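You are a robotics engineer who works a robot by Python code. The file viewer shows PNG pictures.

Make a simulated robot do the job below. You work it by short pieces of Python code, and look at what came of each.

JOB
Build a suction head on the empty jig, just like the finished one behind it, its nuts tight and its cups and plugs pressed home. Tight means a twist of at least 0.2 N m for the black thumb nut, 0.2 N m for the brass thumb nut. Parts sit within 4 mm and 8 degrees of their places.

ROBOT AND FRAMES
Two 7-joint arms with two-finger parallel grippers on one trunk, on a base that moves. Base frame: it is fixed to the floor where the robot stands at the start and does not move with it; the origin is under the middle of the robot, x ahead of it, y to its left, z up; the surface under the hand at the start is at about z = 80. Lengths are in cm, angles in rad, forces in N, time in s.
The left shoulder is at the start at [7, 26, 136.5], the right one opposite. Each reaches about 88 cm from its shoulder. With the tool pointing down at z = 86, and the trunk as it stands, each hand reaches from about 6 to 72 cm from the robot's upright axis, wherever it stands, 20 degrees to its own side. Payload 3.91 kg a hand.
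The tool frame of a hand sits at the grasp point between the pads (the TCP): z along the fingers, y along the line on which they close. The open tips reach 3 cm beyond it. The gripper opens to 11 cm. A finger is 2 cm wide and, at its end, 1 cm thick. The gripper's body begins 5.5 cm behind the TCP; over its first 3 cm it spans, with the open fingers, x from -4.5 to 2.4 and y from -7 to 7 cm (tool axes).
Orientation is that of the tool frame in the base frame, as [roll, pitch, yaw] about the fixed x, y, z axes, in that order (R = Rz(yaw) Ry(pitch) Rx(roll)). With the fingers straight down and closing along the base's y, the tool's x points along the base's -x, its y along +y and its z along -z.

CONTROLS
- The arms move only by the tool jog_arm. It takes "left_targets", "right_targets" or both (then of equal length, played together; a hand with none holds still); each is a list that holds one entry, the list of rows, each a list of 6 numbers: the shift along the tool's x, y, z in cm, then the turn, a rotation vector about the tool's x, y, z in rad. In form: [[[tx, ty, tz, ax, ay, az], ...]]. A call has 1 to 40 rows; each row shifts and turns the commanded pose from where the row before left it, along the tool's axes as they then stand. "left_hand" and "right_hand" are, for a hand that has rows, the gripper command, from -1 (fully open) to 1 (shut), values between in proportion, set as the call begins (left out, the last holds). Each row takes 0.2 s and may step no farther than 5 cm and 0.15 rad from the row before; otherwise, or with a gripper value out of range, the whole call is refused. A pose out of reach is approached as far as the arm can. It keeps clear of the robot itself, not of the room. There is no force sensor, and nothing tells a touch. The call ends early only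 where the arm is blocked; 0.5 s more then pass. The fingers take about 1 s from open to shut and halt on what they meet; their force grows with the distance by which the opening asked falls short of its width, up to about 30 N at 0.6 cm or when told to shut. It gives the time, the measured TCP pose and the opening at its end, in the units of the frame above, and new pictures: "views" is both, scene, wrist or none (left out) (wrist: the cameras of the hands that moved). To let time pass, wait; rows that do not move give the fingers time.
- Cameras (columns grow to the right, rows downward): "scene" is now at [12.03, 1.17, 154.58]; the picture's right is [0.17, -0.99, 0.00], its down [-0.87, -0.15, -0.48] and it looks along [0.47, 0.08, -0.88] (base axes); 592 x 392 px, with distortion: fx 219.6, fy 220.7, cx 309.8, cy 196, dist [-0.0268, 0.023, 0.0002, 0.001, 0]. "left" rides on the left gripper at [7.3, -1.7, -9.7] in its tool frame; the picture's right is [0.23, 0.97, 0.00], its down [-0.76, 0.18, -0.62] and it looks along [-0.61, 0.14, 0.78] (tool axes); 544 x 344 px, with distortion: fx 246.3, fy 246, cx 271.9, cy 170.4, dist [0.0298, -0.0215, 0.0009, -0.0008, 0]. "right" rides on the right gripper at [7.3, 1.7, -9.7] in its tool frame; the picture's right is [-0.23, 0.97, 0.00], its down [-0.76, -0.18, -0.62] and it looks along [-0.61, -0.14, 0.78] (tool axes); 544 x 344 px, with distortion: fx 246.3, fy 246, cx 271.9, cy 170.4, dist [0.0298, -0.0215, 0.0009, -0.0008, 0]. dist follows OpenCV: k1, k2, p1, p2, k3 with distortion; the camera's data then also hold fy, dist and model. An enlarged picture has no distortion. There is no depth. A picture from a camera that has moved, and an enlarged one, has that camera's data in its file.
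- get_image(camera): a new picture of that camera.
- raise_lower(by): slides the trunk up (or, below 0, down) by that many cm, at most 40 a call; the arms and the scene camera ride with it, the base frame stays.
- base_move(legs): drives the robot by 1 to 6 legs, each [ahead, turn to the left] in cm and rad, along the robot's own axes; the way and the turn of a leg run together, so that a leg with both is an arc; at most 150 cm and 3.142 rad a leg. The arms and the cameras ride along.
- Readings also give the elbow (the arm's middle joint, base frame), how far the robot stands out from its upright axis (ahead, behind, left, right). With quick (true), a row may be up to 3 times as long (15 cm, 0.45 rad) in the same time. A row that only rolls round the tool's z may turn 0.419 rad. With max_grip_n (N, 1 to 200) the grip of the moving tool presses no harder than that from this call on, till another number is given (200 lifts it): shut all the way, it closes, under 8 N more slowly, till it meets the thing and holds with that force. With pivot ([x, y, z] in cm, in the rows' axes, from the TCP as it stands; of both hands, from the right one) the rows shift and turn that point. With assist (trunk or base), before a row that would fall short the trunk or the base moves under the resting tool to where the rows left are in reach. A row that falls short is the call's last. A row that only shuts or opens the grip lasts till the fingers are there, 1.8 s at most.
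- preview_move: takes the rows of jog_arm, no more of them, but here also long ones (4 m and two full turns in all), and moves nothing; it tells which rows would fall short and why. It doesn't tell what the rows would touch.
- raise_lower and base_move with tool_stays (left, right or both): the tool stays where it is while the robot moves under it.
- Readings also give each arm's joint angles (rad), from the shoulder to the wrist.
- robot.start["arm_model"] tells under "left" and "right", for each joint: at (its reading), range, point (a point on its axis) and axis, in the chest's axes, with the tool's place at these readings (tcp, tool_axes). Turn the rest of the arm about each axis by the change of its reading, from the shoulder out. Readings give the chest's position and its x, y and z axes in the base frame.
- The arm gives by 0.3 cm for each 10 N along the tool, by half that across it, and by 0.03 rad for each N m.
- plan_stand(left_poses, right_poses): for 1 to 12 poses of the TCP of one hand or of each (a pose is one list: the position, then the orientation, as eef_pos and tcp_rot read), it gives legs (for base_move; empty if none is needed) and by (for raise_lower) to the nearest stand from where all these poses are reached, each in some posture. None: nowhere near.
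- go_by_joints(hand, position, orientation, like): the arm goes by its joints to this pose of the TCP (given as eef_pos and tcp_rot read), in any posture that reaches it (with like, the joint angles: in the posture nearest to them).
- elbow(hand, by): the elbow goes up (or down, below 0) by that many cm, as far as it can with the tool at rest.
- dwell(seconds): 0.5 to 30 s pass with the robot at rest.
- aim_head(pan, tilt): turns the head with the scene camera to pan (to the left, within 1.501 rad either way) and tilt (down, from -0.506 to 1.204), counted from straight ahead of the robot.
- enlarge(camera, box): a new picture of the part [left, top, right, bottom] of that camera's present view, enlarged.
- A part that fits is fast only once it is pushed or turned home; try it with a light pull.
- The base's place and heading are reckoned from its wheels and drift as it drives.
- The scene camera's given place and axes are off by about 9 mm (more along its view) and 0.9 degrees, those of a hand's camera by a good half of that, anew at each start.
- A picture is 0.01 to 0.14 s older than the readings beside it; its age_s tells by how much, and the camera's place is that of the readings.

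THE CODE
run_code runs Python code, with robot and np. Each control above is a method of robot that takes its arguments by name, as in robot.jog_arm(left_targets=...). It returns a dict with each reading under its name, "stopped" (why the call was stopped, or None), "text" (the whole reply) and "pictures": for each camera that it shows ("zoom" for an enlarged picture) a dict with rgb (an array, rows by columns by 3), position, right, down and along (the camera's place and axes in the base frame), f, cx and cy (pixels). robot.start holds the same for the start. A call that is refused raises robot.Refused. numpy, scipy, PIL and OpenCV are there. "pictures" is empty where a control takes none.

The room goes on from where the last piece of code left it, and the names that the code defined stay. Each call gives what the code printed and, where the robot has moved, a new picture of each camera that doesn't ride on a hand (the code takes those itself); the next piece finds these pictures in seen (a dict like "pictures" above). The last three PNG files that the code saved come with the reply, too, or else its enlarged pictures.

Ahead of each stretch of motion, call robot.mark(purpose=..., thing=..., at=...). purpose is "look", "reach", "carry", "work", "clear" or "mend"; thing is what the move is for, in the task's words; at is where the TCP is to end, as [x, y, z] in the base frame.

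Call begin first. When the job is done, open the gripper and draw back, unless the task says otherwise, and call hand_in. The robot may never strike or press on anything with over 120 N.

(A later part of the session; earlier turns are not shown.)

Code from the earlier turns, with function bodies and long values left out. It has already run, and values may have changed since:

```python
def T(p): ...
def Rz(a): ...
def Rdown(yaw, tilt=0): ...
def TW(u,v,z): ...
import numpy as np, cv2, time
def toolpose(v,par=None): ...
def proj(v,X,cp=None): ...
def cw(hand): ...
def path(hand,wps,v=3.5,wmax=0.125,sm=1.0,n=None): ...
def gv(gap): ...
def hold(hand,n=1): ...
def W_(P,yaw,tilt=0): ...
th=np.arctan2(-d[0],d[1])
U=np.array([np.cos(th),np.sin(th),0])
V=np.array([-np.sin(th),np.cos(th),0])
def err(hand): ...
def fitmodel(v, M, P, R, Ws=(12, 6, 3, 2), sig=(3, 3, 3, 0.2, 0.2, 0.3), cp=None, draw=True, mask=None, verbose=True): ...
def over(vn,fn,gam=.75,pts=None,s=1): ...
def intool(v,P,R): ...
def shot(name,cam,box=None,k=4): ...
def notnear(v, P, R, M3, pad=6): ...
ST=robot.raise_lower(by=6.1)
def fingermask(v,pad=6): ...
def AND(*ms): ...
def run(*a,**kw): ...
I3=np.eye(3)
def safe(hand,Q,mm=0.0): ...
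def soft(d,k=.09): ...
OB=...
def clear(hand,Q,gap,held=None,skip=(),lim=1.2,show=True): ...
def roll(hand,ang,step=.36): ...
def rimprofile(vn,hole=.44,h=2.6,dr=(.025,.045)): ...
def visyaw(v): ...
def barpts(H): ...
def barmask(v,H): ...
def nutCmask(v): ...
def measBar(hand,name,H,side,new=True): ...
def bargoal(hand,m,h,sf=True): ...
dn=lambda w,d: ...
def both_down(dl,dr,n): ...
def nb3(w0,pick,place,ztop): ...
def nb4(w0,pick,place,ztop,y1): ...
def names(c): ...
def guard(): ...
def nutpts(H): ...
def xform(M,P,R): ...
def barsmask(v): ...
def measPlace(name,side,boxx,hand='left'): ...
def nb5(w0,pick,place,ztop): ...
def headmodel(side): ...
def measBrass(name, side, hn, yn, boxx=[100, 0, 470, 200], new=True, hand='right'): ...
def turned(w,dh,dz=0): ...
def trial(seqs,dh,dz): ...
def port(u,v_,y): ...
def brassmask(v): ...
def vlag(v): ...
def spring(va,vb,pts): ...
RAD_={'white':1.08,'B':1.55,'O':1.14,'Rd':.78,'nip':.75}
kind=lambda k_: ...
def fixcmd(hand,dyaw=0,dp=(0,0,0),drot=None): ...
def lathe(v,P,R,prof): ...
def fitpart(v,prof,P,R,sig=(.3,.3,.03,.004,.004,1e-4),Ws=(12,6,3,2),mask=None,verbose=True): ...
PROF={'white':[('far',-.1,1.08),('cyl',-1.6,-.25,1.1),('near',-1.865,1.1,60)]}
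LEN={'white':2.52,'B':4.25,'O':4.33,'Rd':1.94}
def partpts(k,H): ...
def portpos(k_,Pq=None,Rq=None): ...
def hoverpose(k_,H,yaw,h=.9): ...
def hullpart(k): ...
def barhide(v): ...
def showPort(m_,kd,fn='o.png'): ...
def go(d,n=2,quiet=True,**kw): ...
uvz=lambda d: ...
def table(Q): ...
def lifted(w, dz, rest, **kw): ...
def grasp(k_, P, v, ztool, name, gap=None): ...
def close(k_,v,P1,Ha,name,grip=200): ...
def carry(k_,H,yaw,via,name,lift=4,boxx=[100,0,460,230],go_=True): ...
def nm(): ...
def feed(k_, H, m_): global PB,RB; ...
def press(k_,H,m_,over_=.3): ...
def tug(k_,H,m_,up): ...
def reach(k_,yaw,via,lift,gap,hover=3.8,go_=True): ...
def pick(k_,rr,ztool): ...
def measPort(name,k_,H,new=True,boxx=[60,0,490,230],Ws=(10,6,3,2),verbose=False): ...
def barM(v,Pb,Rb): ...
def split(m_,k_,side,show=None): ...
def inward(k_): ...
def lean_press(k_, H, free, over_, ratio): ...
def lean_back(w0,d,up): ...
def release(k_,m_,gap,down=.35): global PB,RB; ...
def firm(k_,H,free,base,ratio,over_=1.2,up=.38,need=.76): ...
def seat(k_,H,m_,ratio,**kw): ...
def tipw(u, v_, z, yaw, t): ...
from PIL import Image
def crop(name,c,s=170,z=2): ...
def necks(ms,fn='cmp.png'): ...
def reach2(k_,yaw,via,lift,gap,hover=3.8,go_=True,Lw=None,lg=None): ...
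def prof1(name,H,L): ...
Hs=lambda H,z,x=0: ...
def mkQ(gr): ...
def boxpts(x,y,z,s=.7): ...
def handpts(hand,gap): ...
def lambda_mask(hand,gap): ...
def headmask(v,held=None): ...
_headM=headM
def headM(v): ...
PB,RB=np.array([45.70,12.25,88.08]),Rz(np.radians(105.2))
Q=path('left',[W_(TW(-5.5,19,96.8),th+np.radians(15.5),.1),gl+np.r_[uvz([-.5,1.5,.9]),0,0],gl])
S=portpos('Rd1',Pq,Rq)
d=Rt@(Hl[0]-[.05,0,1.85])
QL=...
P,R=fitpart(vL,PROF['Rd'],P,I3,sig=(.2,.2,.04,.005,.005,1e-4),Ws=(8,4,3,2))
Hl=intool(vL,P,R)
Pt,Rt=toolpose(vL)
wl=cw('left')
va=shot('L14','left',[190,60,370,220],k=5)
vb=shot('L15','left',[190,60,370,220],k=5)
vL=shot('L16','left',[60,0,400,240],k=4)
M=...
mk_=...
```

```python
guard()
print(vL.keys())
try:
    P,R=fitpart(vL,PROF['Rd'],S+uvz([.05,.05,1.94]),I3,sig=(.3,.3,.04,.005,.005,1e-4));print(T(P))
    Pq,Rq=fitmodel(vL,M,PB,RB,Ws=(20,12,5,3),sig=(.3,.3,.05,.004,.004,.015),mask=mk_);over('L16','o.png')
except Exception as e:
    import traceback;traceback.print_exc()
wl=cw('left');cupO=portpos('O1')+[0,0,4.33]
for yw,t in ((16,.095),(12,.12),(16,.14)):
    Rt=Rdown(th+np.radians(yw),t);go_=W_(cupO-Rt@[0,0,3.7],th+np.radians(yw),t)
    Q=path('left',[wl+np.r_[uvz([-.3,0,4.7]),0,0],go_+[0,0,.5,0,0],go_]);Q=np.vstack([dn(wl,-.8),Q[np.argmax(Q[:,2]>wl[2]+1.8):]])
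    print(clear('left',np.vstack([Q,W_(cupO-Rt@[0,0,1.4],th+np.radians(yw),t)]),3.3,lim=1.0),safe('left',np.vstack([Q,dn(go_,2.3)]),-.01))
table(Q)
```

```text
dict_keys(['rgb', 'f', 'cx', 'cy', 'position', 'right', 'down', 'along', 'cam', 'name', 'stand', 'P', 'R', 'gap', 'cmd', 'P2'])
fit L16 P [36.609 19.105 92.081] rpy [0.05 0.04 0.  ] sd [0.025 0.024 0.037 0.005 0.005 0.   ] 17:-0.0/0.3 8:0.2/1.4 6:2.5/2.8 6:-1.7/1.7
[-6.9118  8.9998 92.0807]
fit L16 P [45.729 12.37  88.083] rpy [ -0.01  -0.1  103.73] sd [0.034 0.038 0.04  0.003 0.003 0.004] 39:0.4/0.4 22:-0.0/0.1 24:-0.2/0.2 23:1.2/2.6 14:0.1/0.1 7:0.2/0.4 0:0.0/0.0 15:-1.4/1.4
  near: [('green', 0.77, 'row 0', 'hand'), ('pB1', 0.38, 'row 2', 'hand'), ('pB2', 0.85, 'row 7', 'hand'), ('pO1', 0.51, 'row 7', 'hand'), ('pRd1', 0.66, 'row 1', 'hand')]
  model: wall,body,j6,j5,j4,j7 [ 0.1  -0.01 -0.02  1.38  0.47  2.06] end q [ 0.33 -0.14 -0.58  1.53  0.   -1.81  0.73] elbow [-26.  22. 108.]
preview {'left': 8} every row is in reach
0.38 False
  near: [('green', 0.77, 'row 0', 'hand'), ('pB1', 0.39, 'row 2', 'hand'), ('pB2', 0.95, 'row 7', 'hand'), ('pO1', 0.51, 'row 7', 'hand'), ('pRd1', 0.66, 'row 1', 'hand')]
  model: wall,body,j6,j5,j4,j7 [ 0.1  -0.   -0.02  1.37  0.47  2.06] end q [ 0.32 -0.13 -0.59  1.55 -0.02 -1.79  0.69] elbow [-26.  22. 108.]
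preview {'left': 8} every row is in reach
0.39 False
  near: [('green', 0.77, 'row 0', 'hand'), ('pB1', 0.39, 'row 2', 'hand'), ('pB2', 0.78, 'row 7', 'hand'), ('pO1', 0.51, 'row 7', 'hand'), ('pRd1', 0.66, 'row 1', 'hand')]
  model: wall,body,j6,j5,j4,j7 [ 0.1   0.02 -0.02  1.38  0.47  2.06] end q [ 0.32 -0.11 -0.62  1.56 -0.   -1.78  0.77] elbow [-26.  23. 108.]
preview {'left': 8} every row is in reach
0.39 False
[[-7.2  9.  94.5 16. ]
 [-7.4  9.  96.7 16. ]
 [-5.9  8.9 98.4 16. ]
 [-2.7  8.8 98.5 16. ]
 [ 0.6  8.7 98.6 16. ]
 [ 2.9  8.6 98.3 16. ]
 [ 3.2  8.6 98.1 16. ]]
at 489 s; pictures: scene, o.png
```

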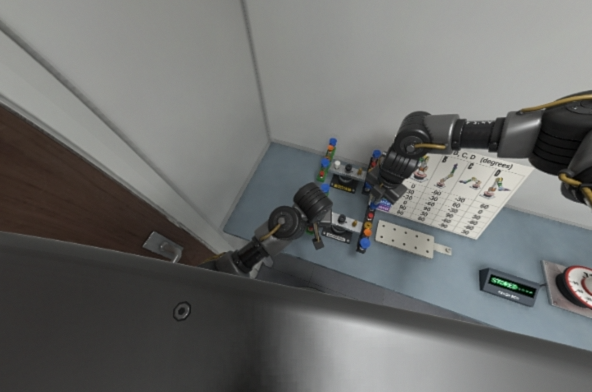

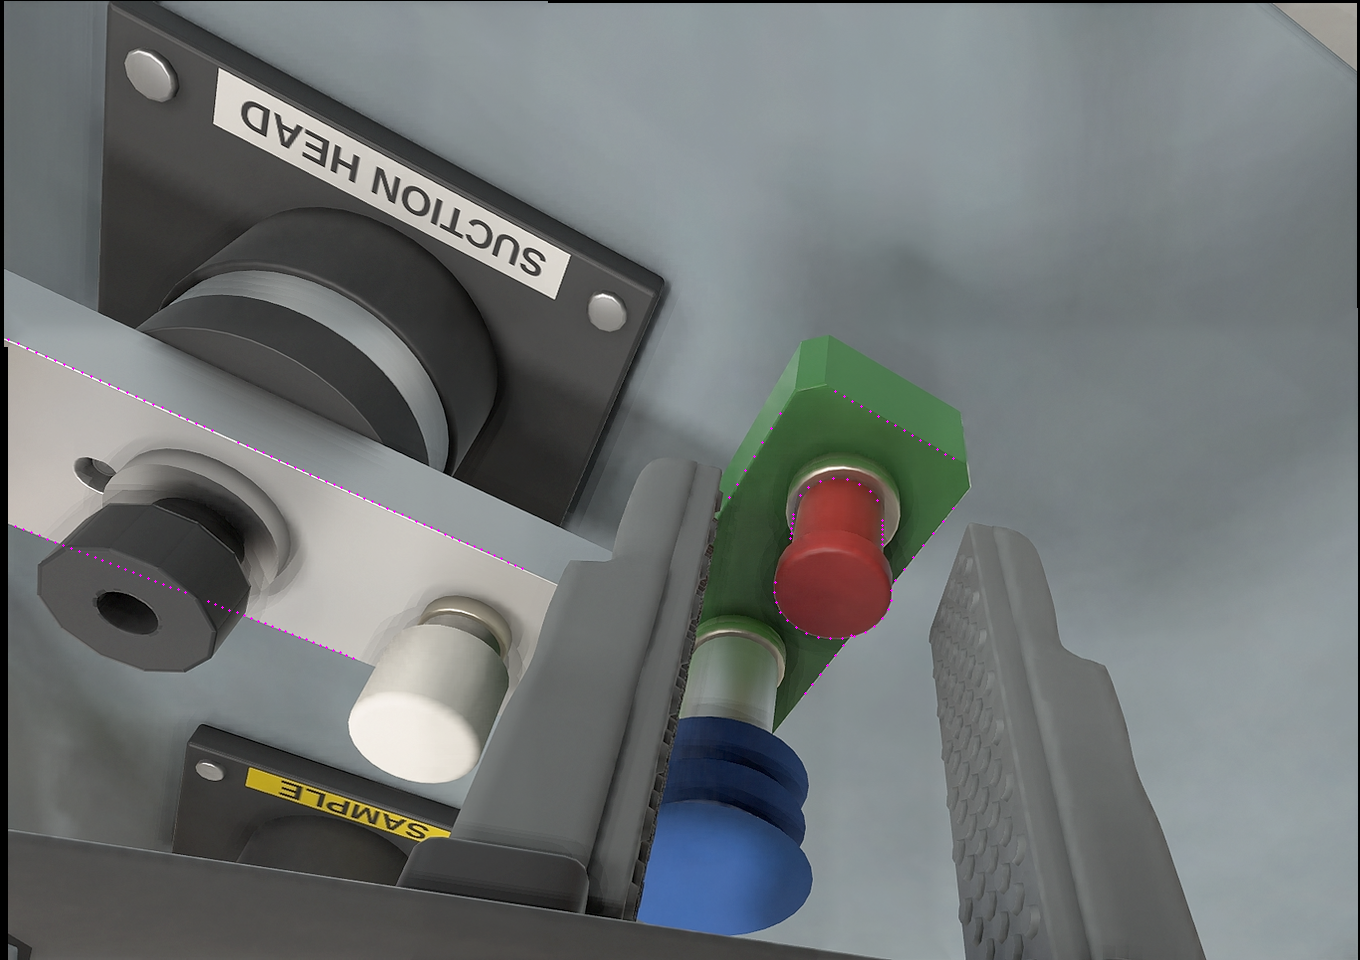

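```python
guard()
def bp(v,px,z):
    d=np.array(v['along'])+(px[0]-v['cx'])/v['f']*np.array(v['right'])+(px[1]-v['cy'])/v['f']*np.array(v['down']);c=np.array(v['position']);return c+d*(z-c[2])/d[2]
for nme,a_,b_,z in (('label',(218,69),(570,256),80.8),('rivets',(150,75),(608,312),81),('beam',(8,340),(555,581),88.08)):
    d=bp(vL,b_,z)-bp(vL,a_,z);print(nme,np.degrees(np.arctan2(d[1],d[0])).round(2))
cupO=portpos('O1',Pq,Rq)+[0,0,4.33];print(T(cupO))
yw,t=14,.15;Rt=Rdown(th+np.radians(yw),t);go_=W_(cupO-Rt@[0,0,3.8],th+np.radians(yw),t)
up_=wl+np.r_[uvz([-.5,0,4.6]),0,0];up_[4]=.15
Q=path('left',[up_,go_+[0,0,.45,0,0],go_]);Q=Q[np.argmax(Q[:,0]>wl[0]+.5):]
Q=np.vstack([wl+np.r_[uvz([-.1,0,.9]),0,.012],wl+np.r_[uvz([-.35,0,2.8]),0,.04],wl+np.r_[uvz([-.3,0,4.4]),0,.055],Q]);table(Q)
gg=W_(cupO-Rt@[0,0,1.4],th+np.radians(yw),t)
c=clear('left',np.vstack([Q,gg]),3.3,lim=1.0)
if c>.4 and safe('left',np.vstack([Q,gg]),-.015):
    robot.mark(purpose='reach',thing='orange cup (light pull)',at=list(gg[:3]))
    print(run(left=Q));vL=shot('L17','left',[170,40,390,220],k=5)
    P,R=fitpart(vL,PROF['O'],cupO,I3,sig=(.3,.3,.04,.005,.005,1e-4));Hl=intool(vL,P,R);print(T(P),Hl[0]);over('L17','o.png')
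```

```text
label 105.03
rivets 105.1
beam 103.49
[ 3.9457  8.773  94.497 ]
[[-7.3  9.  94.6 16. ]
 [-7.6  9.  96.5 16. ]
 [-7.5  9.  98.1 16. ]
 [-5.9  8.9 98.3 15.7]
 [-2.6  8.8 98.5 15.1]
 [ 0.7  8.7 98.6 14.5]
 [ 3.1  8.6 98.4 14. ]
 [ 3.4  8.6 98.3 14. ]]
  near: [('green', 0.8, 'row 0', 'hand'), ('pB1', 0.72, 'row 0', 'hand'), ('pB2', 0.6, 'row 8', 'hand'), ('pO1', 0.47, 'row 8', 'hand'), ('pRd1', 0.62, 'row 1', 'hand')]
  model: wall,body,j6,j5,j4,j7 [0.08 0.02 0.01 1.37 0.41 2.01] end q [ 0.33 -0.12 -0.61  1.55 -0.02 -1.77  0.74] elbow [-26.  23. 108.]
preview {'left': 9} every row is in reach
left P [46.87 21.43 98.71] T [ 3.6   8.52 98.71] err [ 0.23 -0.06  0.46] [-0.002  0.001 -0.002] gap 3.33 q [0.339, -0.134, -0.597, 1.613, -0.044, -1.852, 0.747] elbowT [-25.  22. 108.]
t 491.4 chest [3.18, 0.48, 142.73] stopped: None
True
fit L17 P [47.052 21.687 94.51 ] rpy [0.03 0.04 0.  ] sd [0.016 0.014 0.028 0.003 0.003 0.   ] 45:-0.1/0.1 9:-2.7/2.7 7:0.4/0.6 11:-0.0/0.1 11:-0.1/0.1
[ 3.8413  8.7164 94.5099] [0.3581 0.13   4.189 ]
at 491 s; pictures: scene, o.png
```

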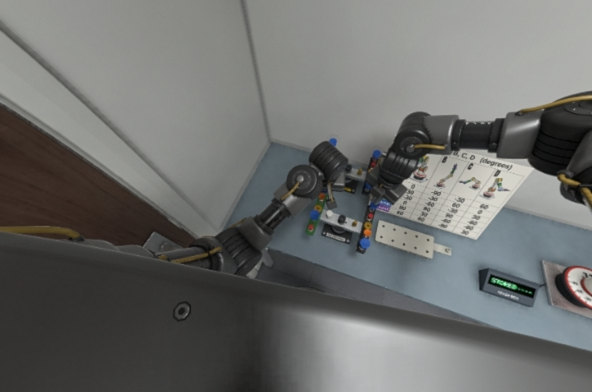

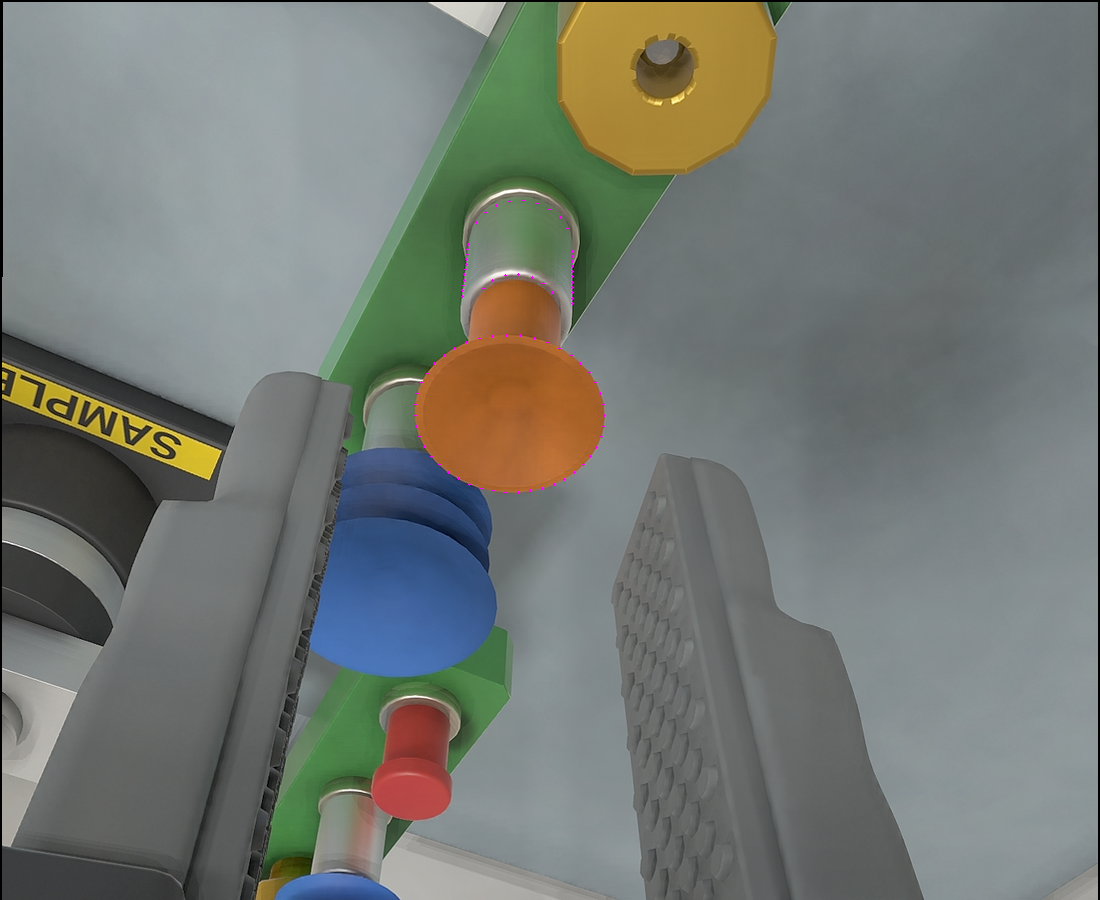

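```python
guard()
Pt,Rt=toolpose(vL);wl=cw('left');d=Rt@(Hl[0]-[-.05,0,1.7]);print(d)
run(left=np.array([wl+np.r_[d[:2]*.7,d[2]*.4,0,0],wl+np.r_[d[:2],d[2]*.8,0,0],wl+np.r_[d,0,0]]),quiet=True)
vL=shot('L18','left',[190,60,370,220],k=5);P,R=fitpart(vL,PROF['O'],P,I3,sig=(.3,.3,.04,.005,.005,1e-4));Hl=intool(vL,P,R);print(Hl[0],err('left'))
if abs(Hl[0][1])<.35:
    Pt,Rt=toolpose(vL);wl=cw('left');wl[:3]+=Rt@[0,Hl[0][1]*.6,0]
    robot.mark(purpose='work',thing='orange cup (light pull)',at=list(wl[:3]+[0,0,.5]))
    run(left=np.array([wl]*4),lg=1,quiet=True);print(err('left'))
    va=shot('L19','left',[60,0,400,240],k=4)
    run(left=np.array([dn(wl,-.3),dn(wl,-.55)]),quiet=True);print(err('left'))
    vb=shot('L20','left',[60,0,400,240],k=4)
    Image.fromarray(np.hstack([va['rgb'][200:750,500:1100],vb['rgb'][200:750,500:1100]])).save('cmp.png');print(toolpose(va)[0],toolpose(vb)[0],va['gap'],vb['gap'])
```

```text
[-0.0928  0.0922 -2.5222]
fit L18 P [46.958 21.69  94.475] rpy [-0.11  0.11 -0.  ] sd [0.019 0.016 0.027 0.003 0.003 0.   ] 45:0.3/0.3 9:-2.3/2.3 7:1.9/1.9 11:0.3/0.4 11:0.3/0.4
[0.0247 0.0386 1.5169] [ 0.2102 -0.0828  0.2579]
[ 0.3215 -0.113   0.2679]
[ 0.0915 -0.053   0.3279]
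[46.8869 21.5427 96.0225] [46.5673 21.5892 96.5934] 2.13 2.13
at 495 s; pictures: scene, cmp.png
```

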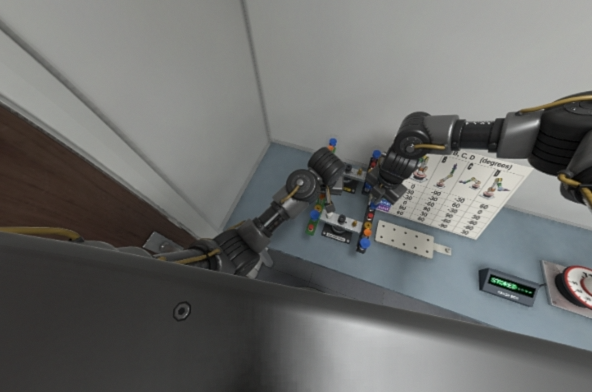

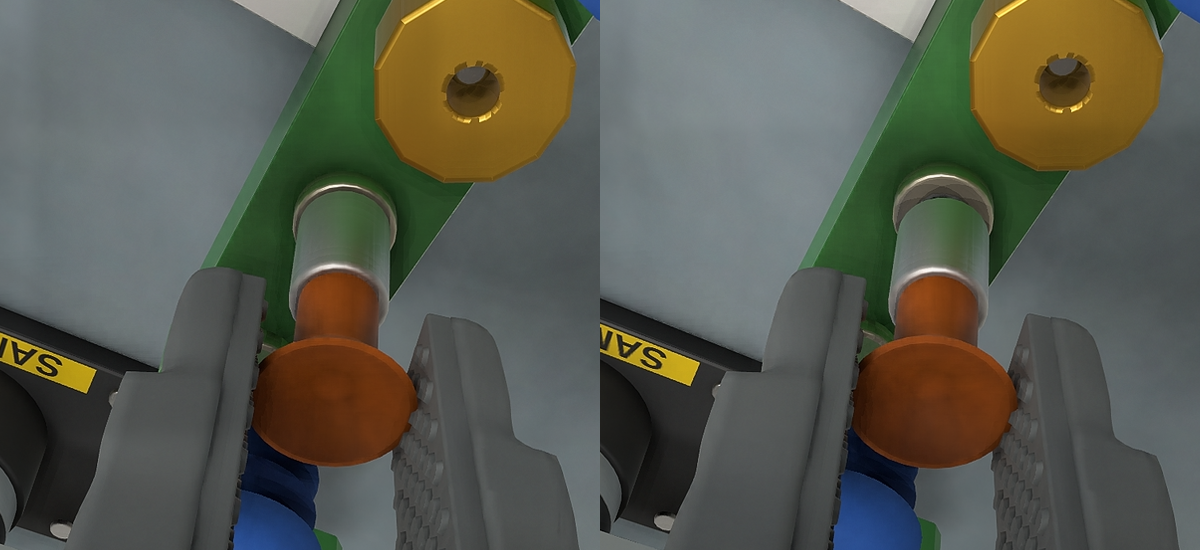

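```python
guard()
robot.mark(purpose='mend',thing='orange cup (not fast)',at=list(cw('left')[:3]))
run(left=hold('left',2),lg=gv(2.9),quiet=True);print(err('left'))
vc=shot('L21','left',[60,0,400,240],k=4)
Image.fromarray(np.hstack([x['rgb'][200:750,550:1050] for x in (va,vb,vc)])).save('cmp.png');print(toolpose(vc)[0],vc['gap'])
```

```text
[ 0.1315 -0.063   0.2979]
[46.7198 21.5816 96.5633] 2.92
at 496 s; pictures: scene, cmp.png
```

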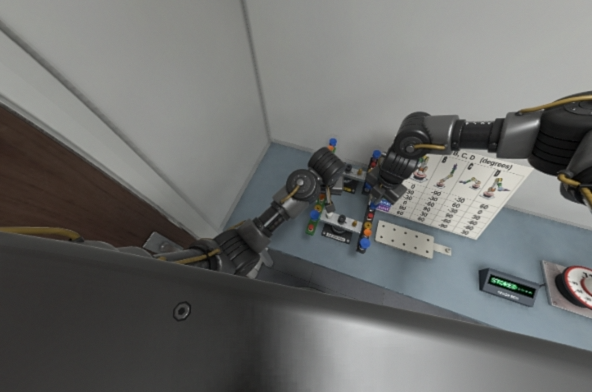

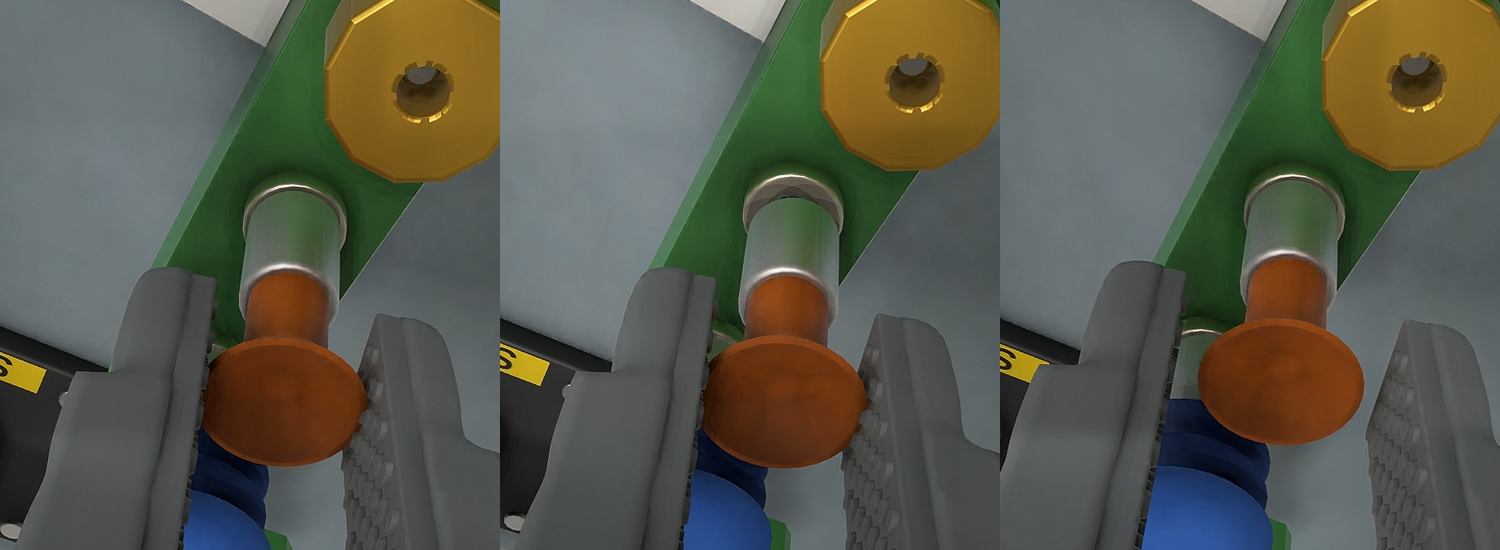

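```python
guard()
P,R=fitpart(vc,PROF['O'],P,I3,sig=(.3,.3,.04,.005,.005,1e-4));Hl=intool(vc,P,R);print(Hl[0])
PB,RB=np.array([45.72,12.3,88.08]),Rz(np.radians(104.1))
for k_ in ('B1','B2','B3','B4','O1','O2','Rd1','Rd2'):
    p=portpos(k_);OB['p'+k_]=('c',*T(p)[:2],RAD_[kind(k_)],p[2]+LEN[kind(k_)])
wr=cw('right');pB=T(portpos('O2'));gr=tipw(pB[0]+.15,pB[1],95.2,160,0)
QR=path('right',[wr+[0,0,.6,0,0],gr+[0,0,.5,0,0],gr]);table(QR);c=clear('right',QR,.3,lim=1.0)
Pt,Rt=toolpose(vc);wl=cw('left');d=Rt@(Hl[0]-[0,0,1.3]);d[:2]=soft(d,.04)[:2];print(d)
QL=np.array([wl+np.r_[d*min(1,s),0,0] for s in np.linspace(0,1.5,len(QR)+1)[1:]])
if c>.4 and safe('right',QR) and safe('left',QL,-.02):
    robot.mark(purpose='mend',thing='orange cup (not fast): regrip, other hand steadies',at=list(QL[-1][:3]))
    print(run(left=QL,right=QR))
    vR=shot(nm(),'right',[170,50,390,230],k=5);cupR=portpos('O2')+[0,0,4.33]
    Pr,Rr_=fitpart(vR,PROF['O'],cupR,I3,sig=(.3,.3,.05,.005,.005,1e-4));Hr=intool(vR,Pr,Rr_);print(T(Pr),Hr[0]);over(vR['name'],'o.png')
    vL=shot('L22','left',[190,60,370,220],k=5);P,R=fitpart(vL,PROF['O'],P,I3,sig=(.3,.3,.04,.02,.02,1e-4));Hl=intool(vL,P,R);print(Hl[0],T(P));over('L22','o2.png')
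```

```text
fit L21 P [47.006 21.71  94.448] rpy [-0.06  0.17 -0.  ] sd [0.021 0.018 0.031 0.003 0.004 0.   ] 45:0.4/0.4 9:-1.4/1.4 7:1.6/1.6 11:0.3/0.3 11:0.6/0.7
[ 0.0038 -0.0212  2.138 ]
[[  7.3  -8.8  98.2 150.2]
 [  5.2  -8.8  98.6 152.1]
 [  2.   -8.7  98.6 155. ]
 [ -1.2  -8.7  98.7 157.8]
 [ -3.4  -8.7  98.4 159.8]
 [ -3.6  -8.7  98.2 160. ]]
  near: [('pB3', 0.57, 'row 0', 'hand'), ('pO2', 0.72, 'row 5', 'hand')]
[ 0.0784  0.0255 -0.8293]
  model: wall,body,j6,j5,j4,j7 [1.   0.68 1.6  0.26 0.4  2.39] end q [ 1.39  0.31 -2.05  1.96 -1.13 -0.36  0.53] elbow [  3. -29. 135.]
preview {'right': 6} every row is in reach
  model: wall,body,j6,j5,j4,j7 [0.18 0.02 0.17 1.35 0.79 2.16] end q [ 0.32 -0.11 -0.61  1.55 -0.04 -1.76  0.76] elbow [-26.  23. 108.]
preview {'left': 6} every row is in reach
left P [46.6  21.63 95.85] T [ 3.39  8.78 95.85] err [-0.02  0.    0.4 ] [-0.003  0.     0.   ] gap 2.92 q [0.319, -0.119, -0.604, 1.552, -0.04, -1.766, 0.75] elbowT [-26.  23. 108.]
right P [44.45  3.04 98.18] T [-3.62 -8.57 98.18] err [-0.07  0.14 -0.02] [ 0.001 -0.003  0.004] gap 0.3 q [1.395, 0.312, -2.059, 1.972, -1.122, -0.361, 0.538] elbowT [  4. -29. 135.]
t 497.3 chest [3.16, 0.36, 142.71] stopped: None
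True
fit R180 P [44.383  2.849 94.486] rpy [-0.   -0.13  0.  ] sd [0.021 0.011 0.046 0.003 0.004 0.   ] 15:0.1/0.2 9:-1.6/1.6 7:0.6/1.5 11:-0.1/0.1 11:-0.1/0.1
[-3.7333 -8.7365 94.4863] [0.0148 0.1166 3.7231]
fit L22 P [46.935 21.758 94.442] rpy [ 0.02 -0.09 -0.  ] sd [0.018 0.015 0.025 0.004 0.005 0.   ] 45:0.0/0.1 9:-4.1/4.1 7:0.8/1.3 11:0.1/0.2 10:0.1/0.1
[-0.1177 -0.0953  1.4074] [ 3.7472  8.8158 94.4425]
at 497 s; pictures: scene, o.png, o2.png
```

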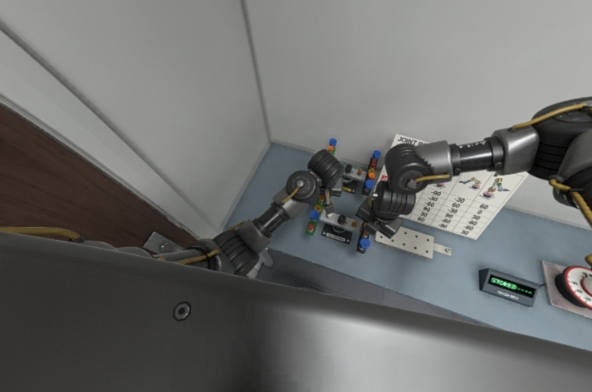

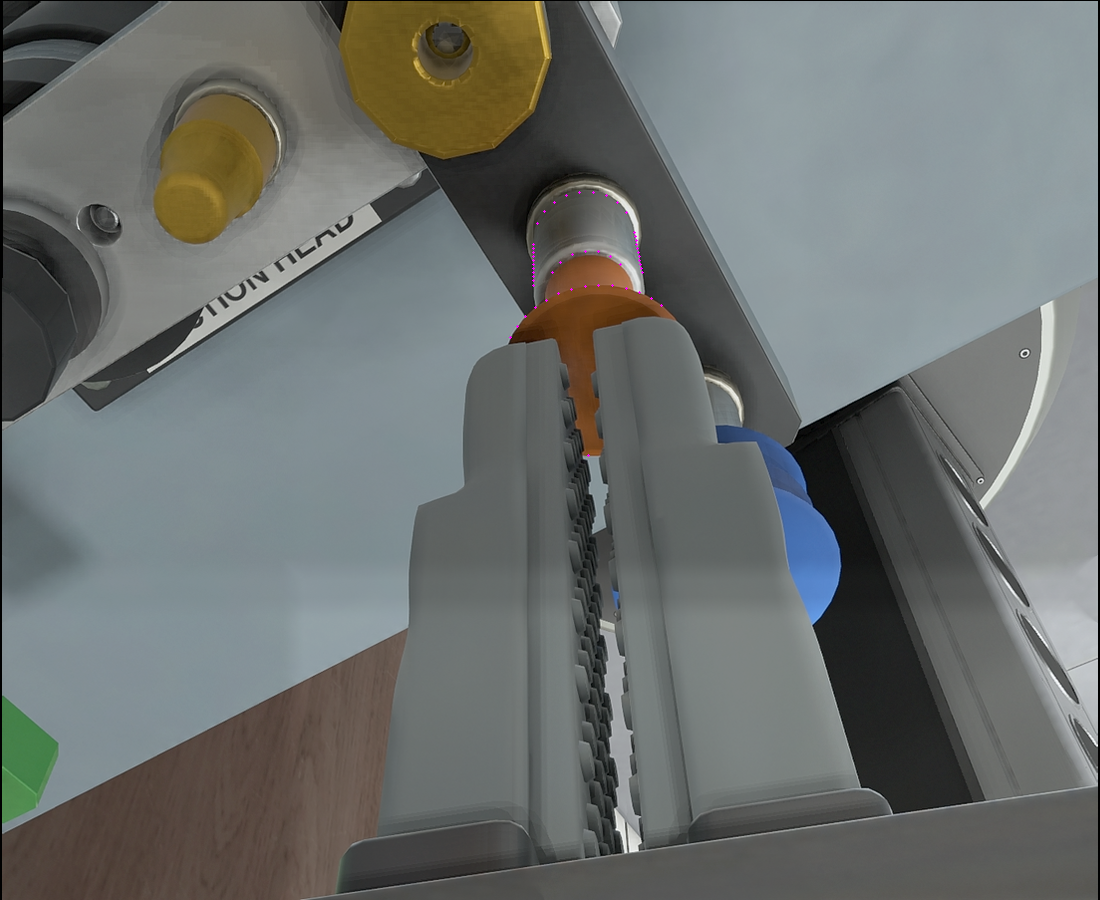

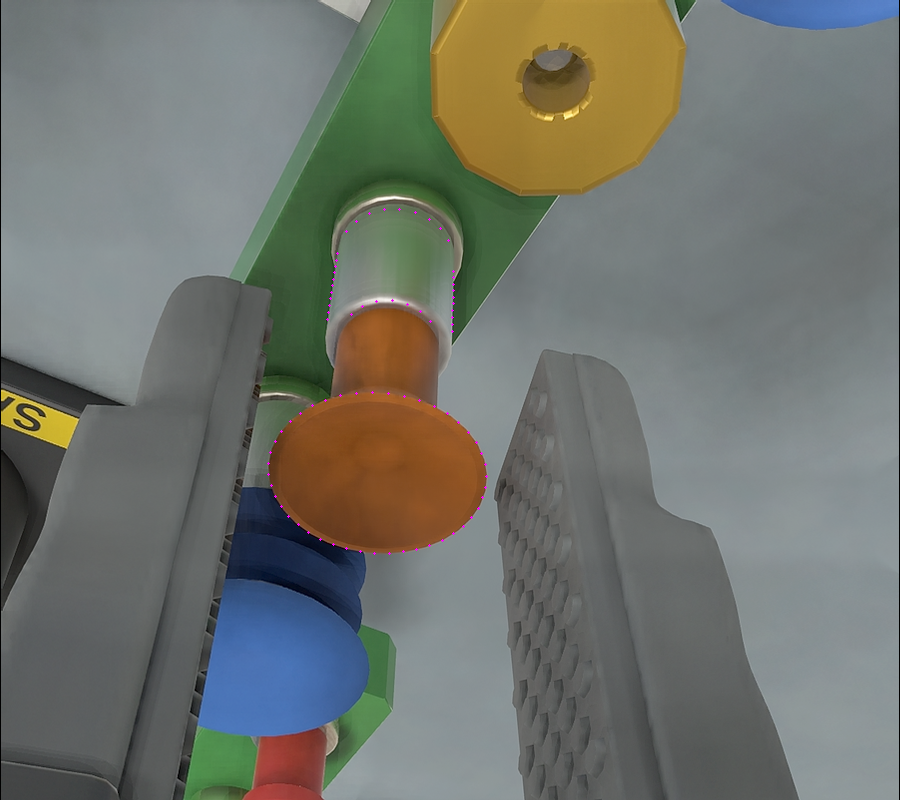

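```python
guard()
Pt,Rt=toolpose(vL);wl=cw('left');wl[:3]+=Rt@[0,-.05,0];wr=cw('right');wr[:3]+=toolpose(vR)[1]@[0,.08,0]
robot.mark(purpose='work',thing='orange cup (press home)',at=list(wl[:3]-[0,0,.1]))
run(left=np.array([wl]*4),right=np.array([dn(wr,d) for d in (.25,.5,.66,.66)]),lg=1,quiet=True);print(err('left'),err('right'))
v0=shot('L23','left',[60,0,400,240],k=4)
wl0=cw('left');wr0=cw('right')
dl=np.r_[uvz([-.08,0,-1.42]),0,0];dr=np.r_[uvz([.22,0,-1.38]),0,0]
run(left=np.array([wl0+dl*s for s in (.25,.55,.82,1,1,1)]),right=np.array([wr0+dr*s for s in (.25,.55,.82,1,1,1)]),quiet=True);print(ST['stopped'],err('left'),err('right'))
v1=shot('L24','left',[60,0,400,240],k=4)
Image.fromarray(np.hstack([x['rgb'][200:750,550:1050] for x in (v0,v1)])).save('cmp.png')
for x in (v0,v1):
    P_,R_=fitpart(x,PROF['O'],P,I3,sig=(.3,.3,.1,.03,.03,1e-4));print(intool(x,P_,R_)[0],np.degrees([R_[:,2]@U,R_[:,2]@V]))
```

```text
[-0.0213  0.045   0.3871] [-0.2173  0.017   0.0802]
None [0.1058 0.0463 1.8271] [-0.4694 -0.1514  1.3002]
fit L23 P [46.873 21.803 94.507] rpy [-1.36  0.13 -0.  ] sd [0.03  0.024 0.039 0.005 0.005 0.   ] 26:-0.2/0.2 9:-0.5/0.5 7:1.1/1.1 11:0.3/0.3 11:0.4/0.4
[-0.0853 -0.0208  1.3195] [0.486  1.2739]
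fit L24 P [47.03  21.755 94.514] rpy [-0.07 -0.07  0.  ] sd [0.035 0.027 0.045 0.006 0.006 0.   ] 26:-0.1/0.2 9:-2.8/2.8 7:1.2/1.4 11:0.2/0.2 11:0.1/0.2
[-0.1251 -0.0089  1.3509] [-0.0449  0.0862]
at 500 s; pictures: scene, cmp.png
```

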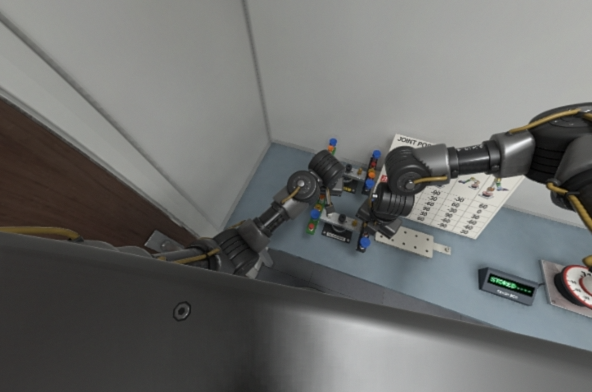

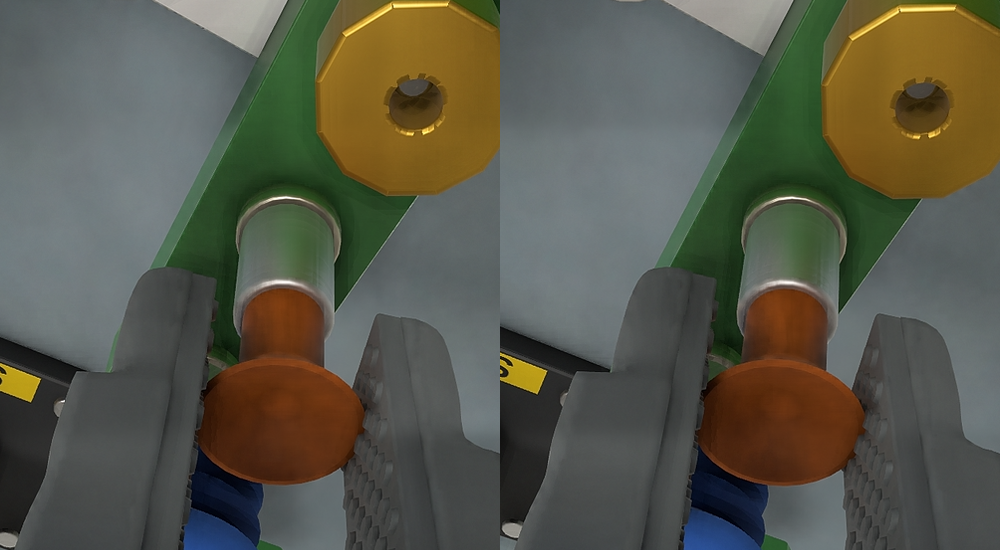

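```python
guard()
run(left=np.array([wl0+dl*.6,wl0+dl*.2,dn(wl0,-.1),dn(wl0,-.28)]),right=np.array([wr0+dr*.6,wr0+dr*.2,dn(wr0,-.3),dn(wr0,-.6)]),quiet=True);print(err('left'),err('right'))
v2=shot('L25','left',[60,0,400,240],k=4)
run(left=np.array([dn(wl0,-.45),dn(wl0,-.6)]),quiet=True);print(err('left'),err('right'))
v3=shot('L26','left',[60,0,400,240],k=4)
Image.fromarray(np.hstack([x['rgb'][200:750,550:1050] for x in (v0,v2,v3)])).save('cmp.png')
for x in (v0,v1,v2,v3): print(toolpose(x)[0].round(2))
```

```text
[ 0.1187 -0.085   0.0771] [-0.1673 -0.083   0.2202]
[ 0.2787 -0.065   0.5471] [-0.1773 -0.093   0.1802]
[46.62 21.69 95.8 ]
[46.72 21.6  95.83]
[46.75 21.51 95.83]
[46.84 21.55 96.51]
at 502 s; pictures: scene, cmp.png
```

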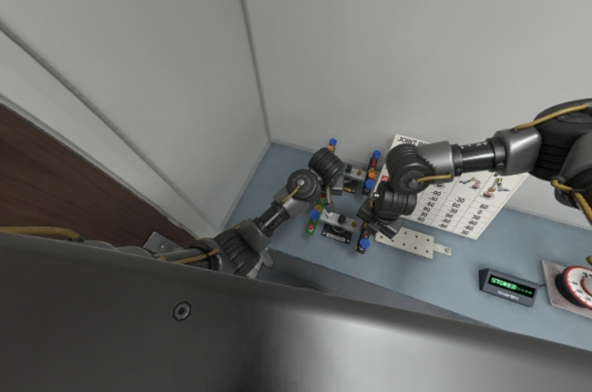

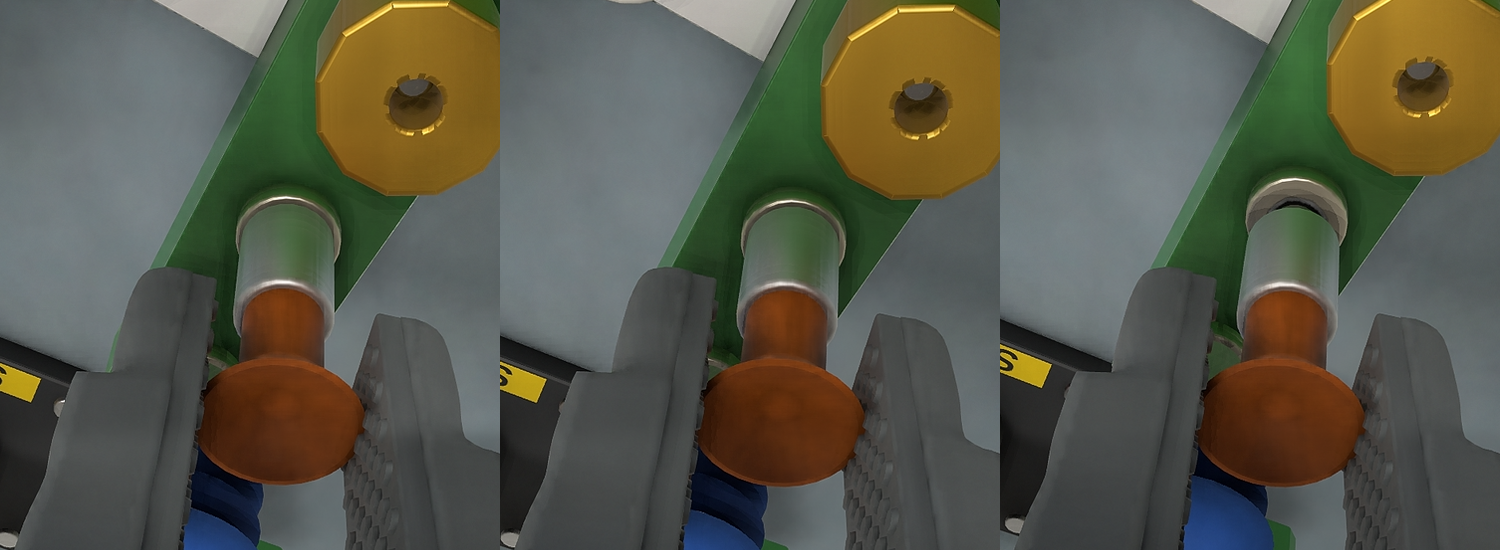

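```python
guard()
import cv2
RBX=[150,20,390,200]
def rshot(): return shot(nm(),'right',RBX,k=4)
def flow(a,b,box):
    x0,y0,x1,y1=box;A=cv2.cvtColor(a['rgb'],cv2.COLOR_RGB2GRAY).astype(np.float32);B=cv2.cvtColor(b['rgb'],cv2.COLOR_RGB2GRAY).astype(np.float32)
    t_=A[y0:y1,x0:x1];m=25;r_=cv2.matchTemplate(B[max(0,y0-m):y1+m,max(0,x0-m):x1+m],t_,cv2.TM_CCOEFF_NORMED);_,mx,_,(i,j)=cv2.minMaxLoc(r_)
    sub=lambda a_,b_,c_:(a_-c_)/(2*(a_-2*b_+c_))
    dx=sub(*r_[j,i-1:i+2]) if 0<i<r_.shape[1]-1 else 0;dy=sub(*r_[j-1:j+2,i]) if 0<j<r_.shape[0]-1 else 0
    return np.array([i+dx+max(0,x0-m)-x0,j+dy+max(0,y0-m)-y0,mx])
r0=rshot();Image.fromarray(r0['rgb']).save('r.png');Image.fromarray(v3['rgb']).save('l.png')
```

```text
at 502 s; pictures: r.png, l.png
```

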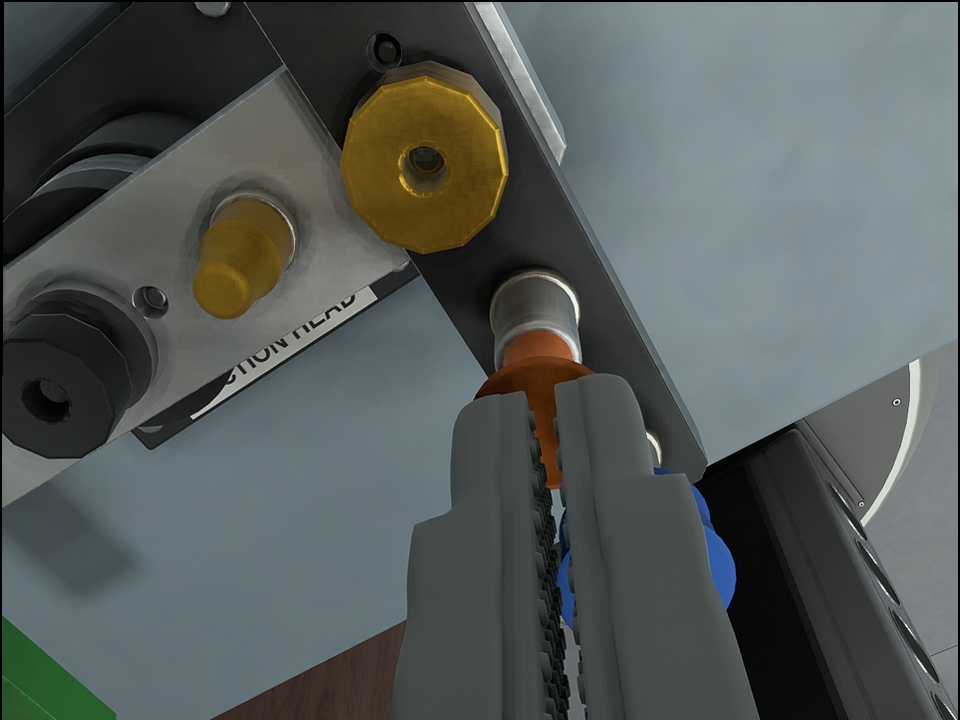

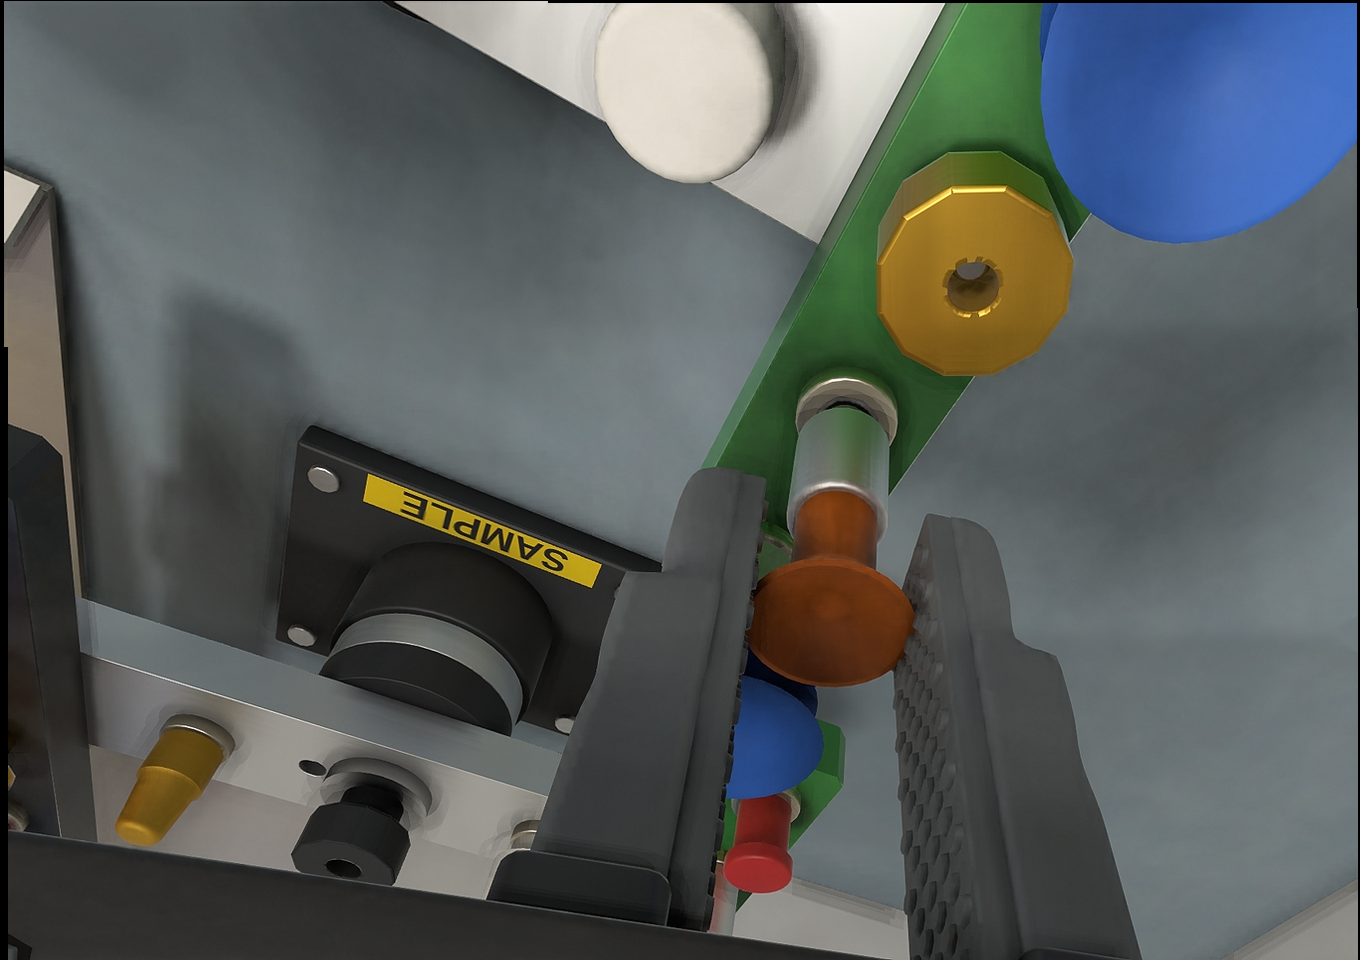

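```python
guard()
BXS=dict(label=(365,470,600,590),snut=(290,760,430,880),board=(30,150,90,260),nut=(900,200,1050,370),white=(600,60,780,180),collar=(805,372,890,400))
def camshift(a,b):
    # camera translation from static things, and shift of the head's features
    out={}
    for k,bx in BXS.items():
        try: out[k]=flow(a,b,bx).round(1)
        except Exception as e: out[k]=None
    return out
for nme,x in (('v0',v0),('v1',v1),('v2',v2),('va',va),('vb',vb),('vc',vc)):
    print(nme,'vs v3',camshift(v3,x),toolpose(x)[0].round(2))
for k,X in (('label',TW(17,4,80.8)),('nut',TW(0,8.8,91.8)),('white',TW(0,4.6,91.1)),('collar',TW(3,8.8,90.15))):
    p0=proj(v3,np.array([X]))[0];print(k,p0.round(),[ (proj(v3,np.array([X+d]))[0]-p0).round(1) for d in (U*.1,V*.1,np.array([0,0,.1]))])
```

```text
v0 vs v3 {'label': array([-12.9,  14.1,   1. ]), 'snut': array([-16.6,  20.1,   0.9]), 'board': array([-25. ,  10.9,   1. ]), 'nut': array([-10.2,  16.2,   0.8]), 'white': array([-20.4,  17.2,   1. ]), 'collar': array([-8.8, 18.1,  0.9])} [46.62 21.69 95.8 ]
v1 vs v3 {'label': array([-6.2,  6.2,  1. ]), 'snut': array([-7.6, 11.8,  0.9]), 'board': array([-18.2,   3.1,   1. ]), 'nut': array([-3.8, 20.2,  0.9]), 'white': array([-14.3,  19.6,   1. ]), 'collar': array([-3. , 18.3,  0.8])} [46.72 21.6  95.83]
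v2 vs v3 {'label': array([-6.8, 15.1,  1. ]), 'snut': array([-8.4, 20.4,  0.9]), 'board': array([-15.8,  14.9,   1. ]), 'nut': array([-5.1, 20.8,  0.9]), 'white': array([-13.5,  21.3,   1. ]), 'collar': array([-4. , 21.7,  0.8])} [46.75 21.51 95.83]
va vs v3 {'label': array([-6.8,  5.1,  1. ]), 'snut': array([-8.3,  8.9,  1. ]), 'board': array([-13.7,   1.9,   0.9]), 'nut': array([-1.7,  4.1,  0.9]), 'white': array([-8.4,  4.1,  1. ]), 'collar': array([-2.3,  5.9,  0.9])} [46.89 21.54 96.02]
vb vs v3 {'label': array([-1.4, -1.6,  1. ]), 'snut': array([ 0.1, -4. ,  1. ]), 'board': array([3.4, 1.8, 0.9]), 'nut': array([-7.9, -3.9,  1. ]), 'white': array([-6. , -0.9,  1. ]), 'collar': array([-3.5, -3.9,  0.9])} [46.57 21.59 96.59]
vc vs v3 {'label': array([-1.3, -0.9,  1. ]), 'snut': array([-0.6, -2.9,  1. ]), 'board': array([2.1, 1.3, 0.9]), 'nut': array([-6.1, -4.5,  0.9]), 'white': array([-4.4, -1.6,  1. ]), 'collar': array([-2.3, -4. ,  0.9])} [46.72 21.58 96.56]
label [524. 521.] [array([-0.8,  2.3]), array([3.3, 1.3]), array([-0.9,  2. ])]
nut [984. 254.] [array([-4.2,  6.9]), array([6.6, 3.7]), array([0.4, 3.3])]
white [685.  64.] [array([-2.9,  8.4]), array([7.8, 4.4]), array([-1.3,  2.4])]
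collar [875. 376.] [array([-3.,  5.]), array([5.5, 2.7]), array([-0.1,  3.2])]
at 502 s; pictures: none, as the robot has not moved
```

```python
guard()
robot.mark(purpose='mend',thing='orange cup (press home, then light pull)',at=list(wl0[:3]))
run(left=np.array([dn(wl0,-.3),wl0]+[wl0+dl*s for s in (.35,.7,1,1)]),right=np.array([dn(wr0,-.3),wr0]+[wr0+dr*s for s in (.35,.7,1,1)]),quiet=True);print(ST['stopped'],err('left'),err('right'))
run(left=np.array([wl0+dl*.6,wl0+dl*.2,wl0,wl0]),right=np.array([wr0+dr*.6,wr0+dr*.2,dn(wr0,-.3),dn(wr0,-.6)]),quiet=True)
RB_=dict(nut=(350,80,500,250),bnut=(26,320,150,455),label=(195,290,378,420),nip=(195,200,300,320))
LB=[180,60,340,200]
def lshot(): return shot('L'+nm(),'left',LB,k=4)
def both():
    a=lshot();b=rshot();return a,b,err('left').copy()
LOG=[both()]
def rep(i):
    a,b,e=LOG[i];a0,b0,_=LOG[0]
    print(i,'err',e.round(2),'collar',flow(a0,a,(325,138,410,162)).round(1),'cup',flow(a0,a,(310,320,410,440)).round(1),'| R',{k:flow(b0,b,bx).round(1)[:2] for k,bx in RB_.items()})
    return flow(a0,a,(325,138,410,162)),flow(b0,b,RB_['bnut'])
rep(0);print('neutral vs free head',{k:flow(r0,LOG[0][1],bx).round(1)[:2] for k,bx in RB_.items()})
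for i in range(1,8):
    run(left=np.array([dn(wl0,-.1*i)]),quiet=True);LOG.append(both());c_,h_=rep(i)
    if c_[1]<-5 or np.hypot(*h_[:2])>16: break
Image.fromarray(np.hstack([x[0]['rgb'][100:330,270:470] for x in LOG])).save('cmp.png')
```

```text
None [ 0.0558 -0.0537  1.5971] [-0.2994 -0.1714  1.1402]
0 err [-0.03 -0.02  0.18] collar [ 0.  -0.1  1. ] cup [ 0. -0.  1.] | R {'nut': array([-0.,  0.]), 'bnut': array([0., 0.]), 'label': array([-0., -0.]), 'nip': array([0., 0.])}
neutral vs free head {'nut': array([ 0.2, -0.3]), 'bnut': array([3.6, 1.9]), 'label': array([2.8, 1.1]), 'nip': array([1.8, 1.3])}
Traceback (most recent call last):
  File "code290", line 17, in <module>
    run(left=np.array([dn(wl0,-.1*i)]),quiet=True);LOG.append(both());c_,h_=rep(i)
                                                                            ~~~^^^
  File "code290", line 12, in rep
    a,b,e=LOG[i];a0,b0,_=LOG[0]
    ^^^^^
ValueError: too many values to unpack (expected 3)
at 505 s; pictures: scene, 3108_zoom.png, 3109_zoom.png, 3110_zoom.png
```

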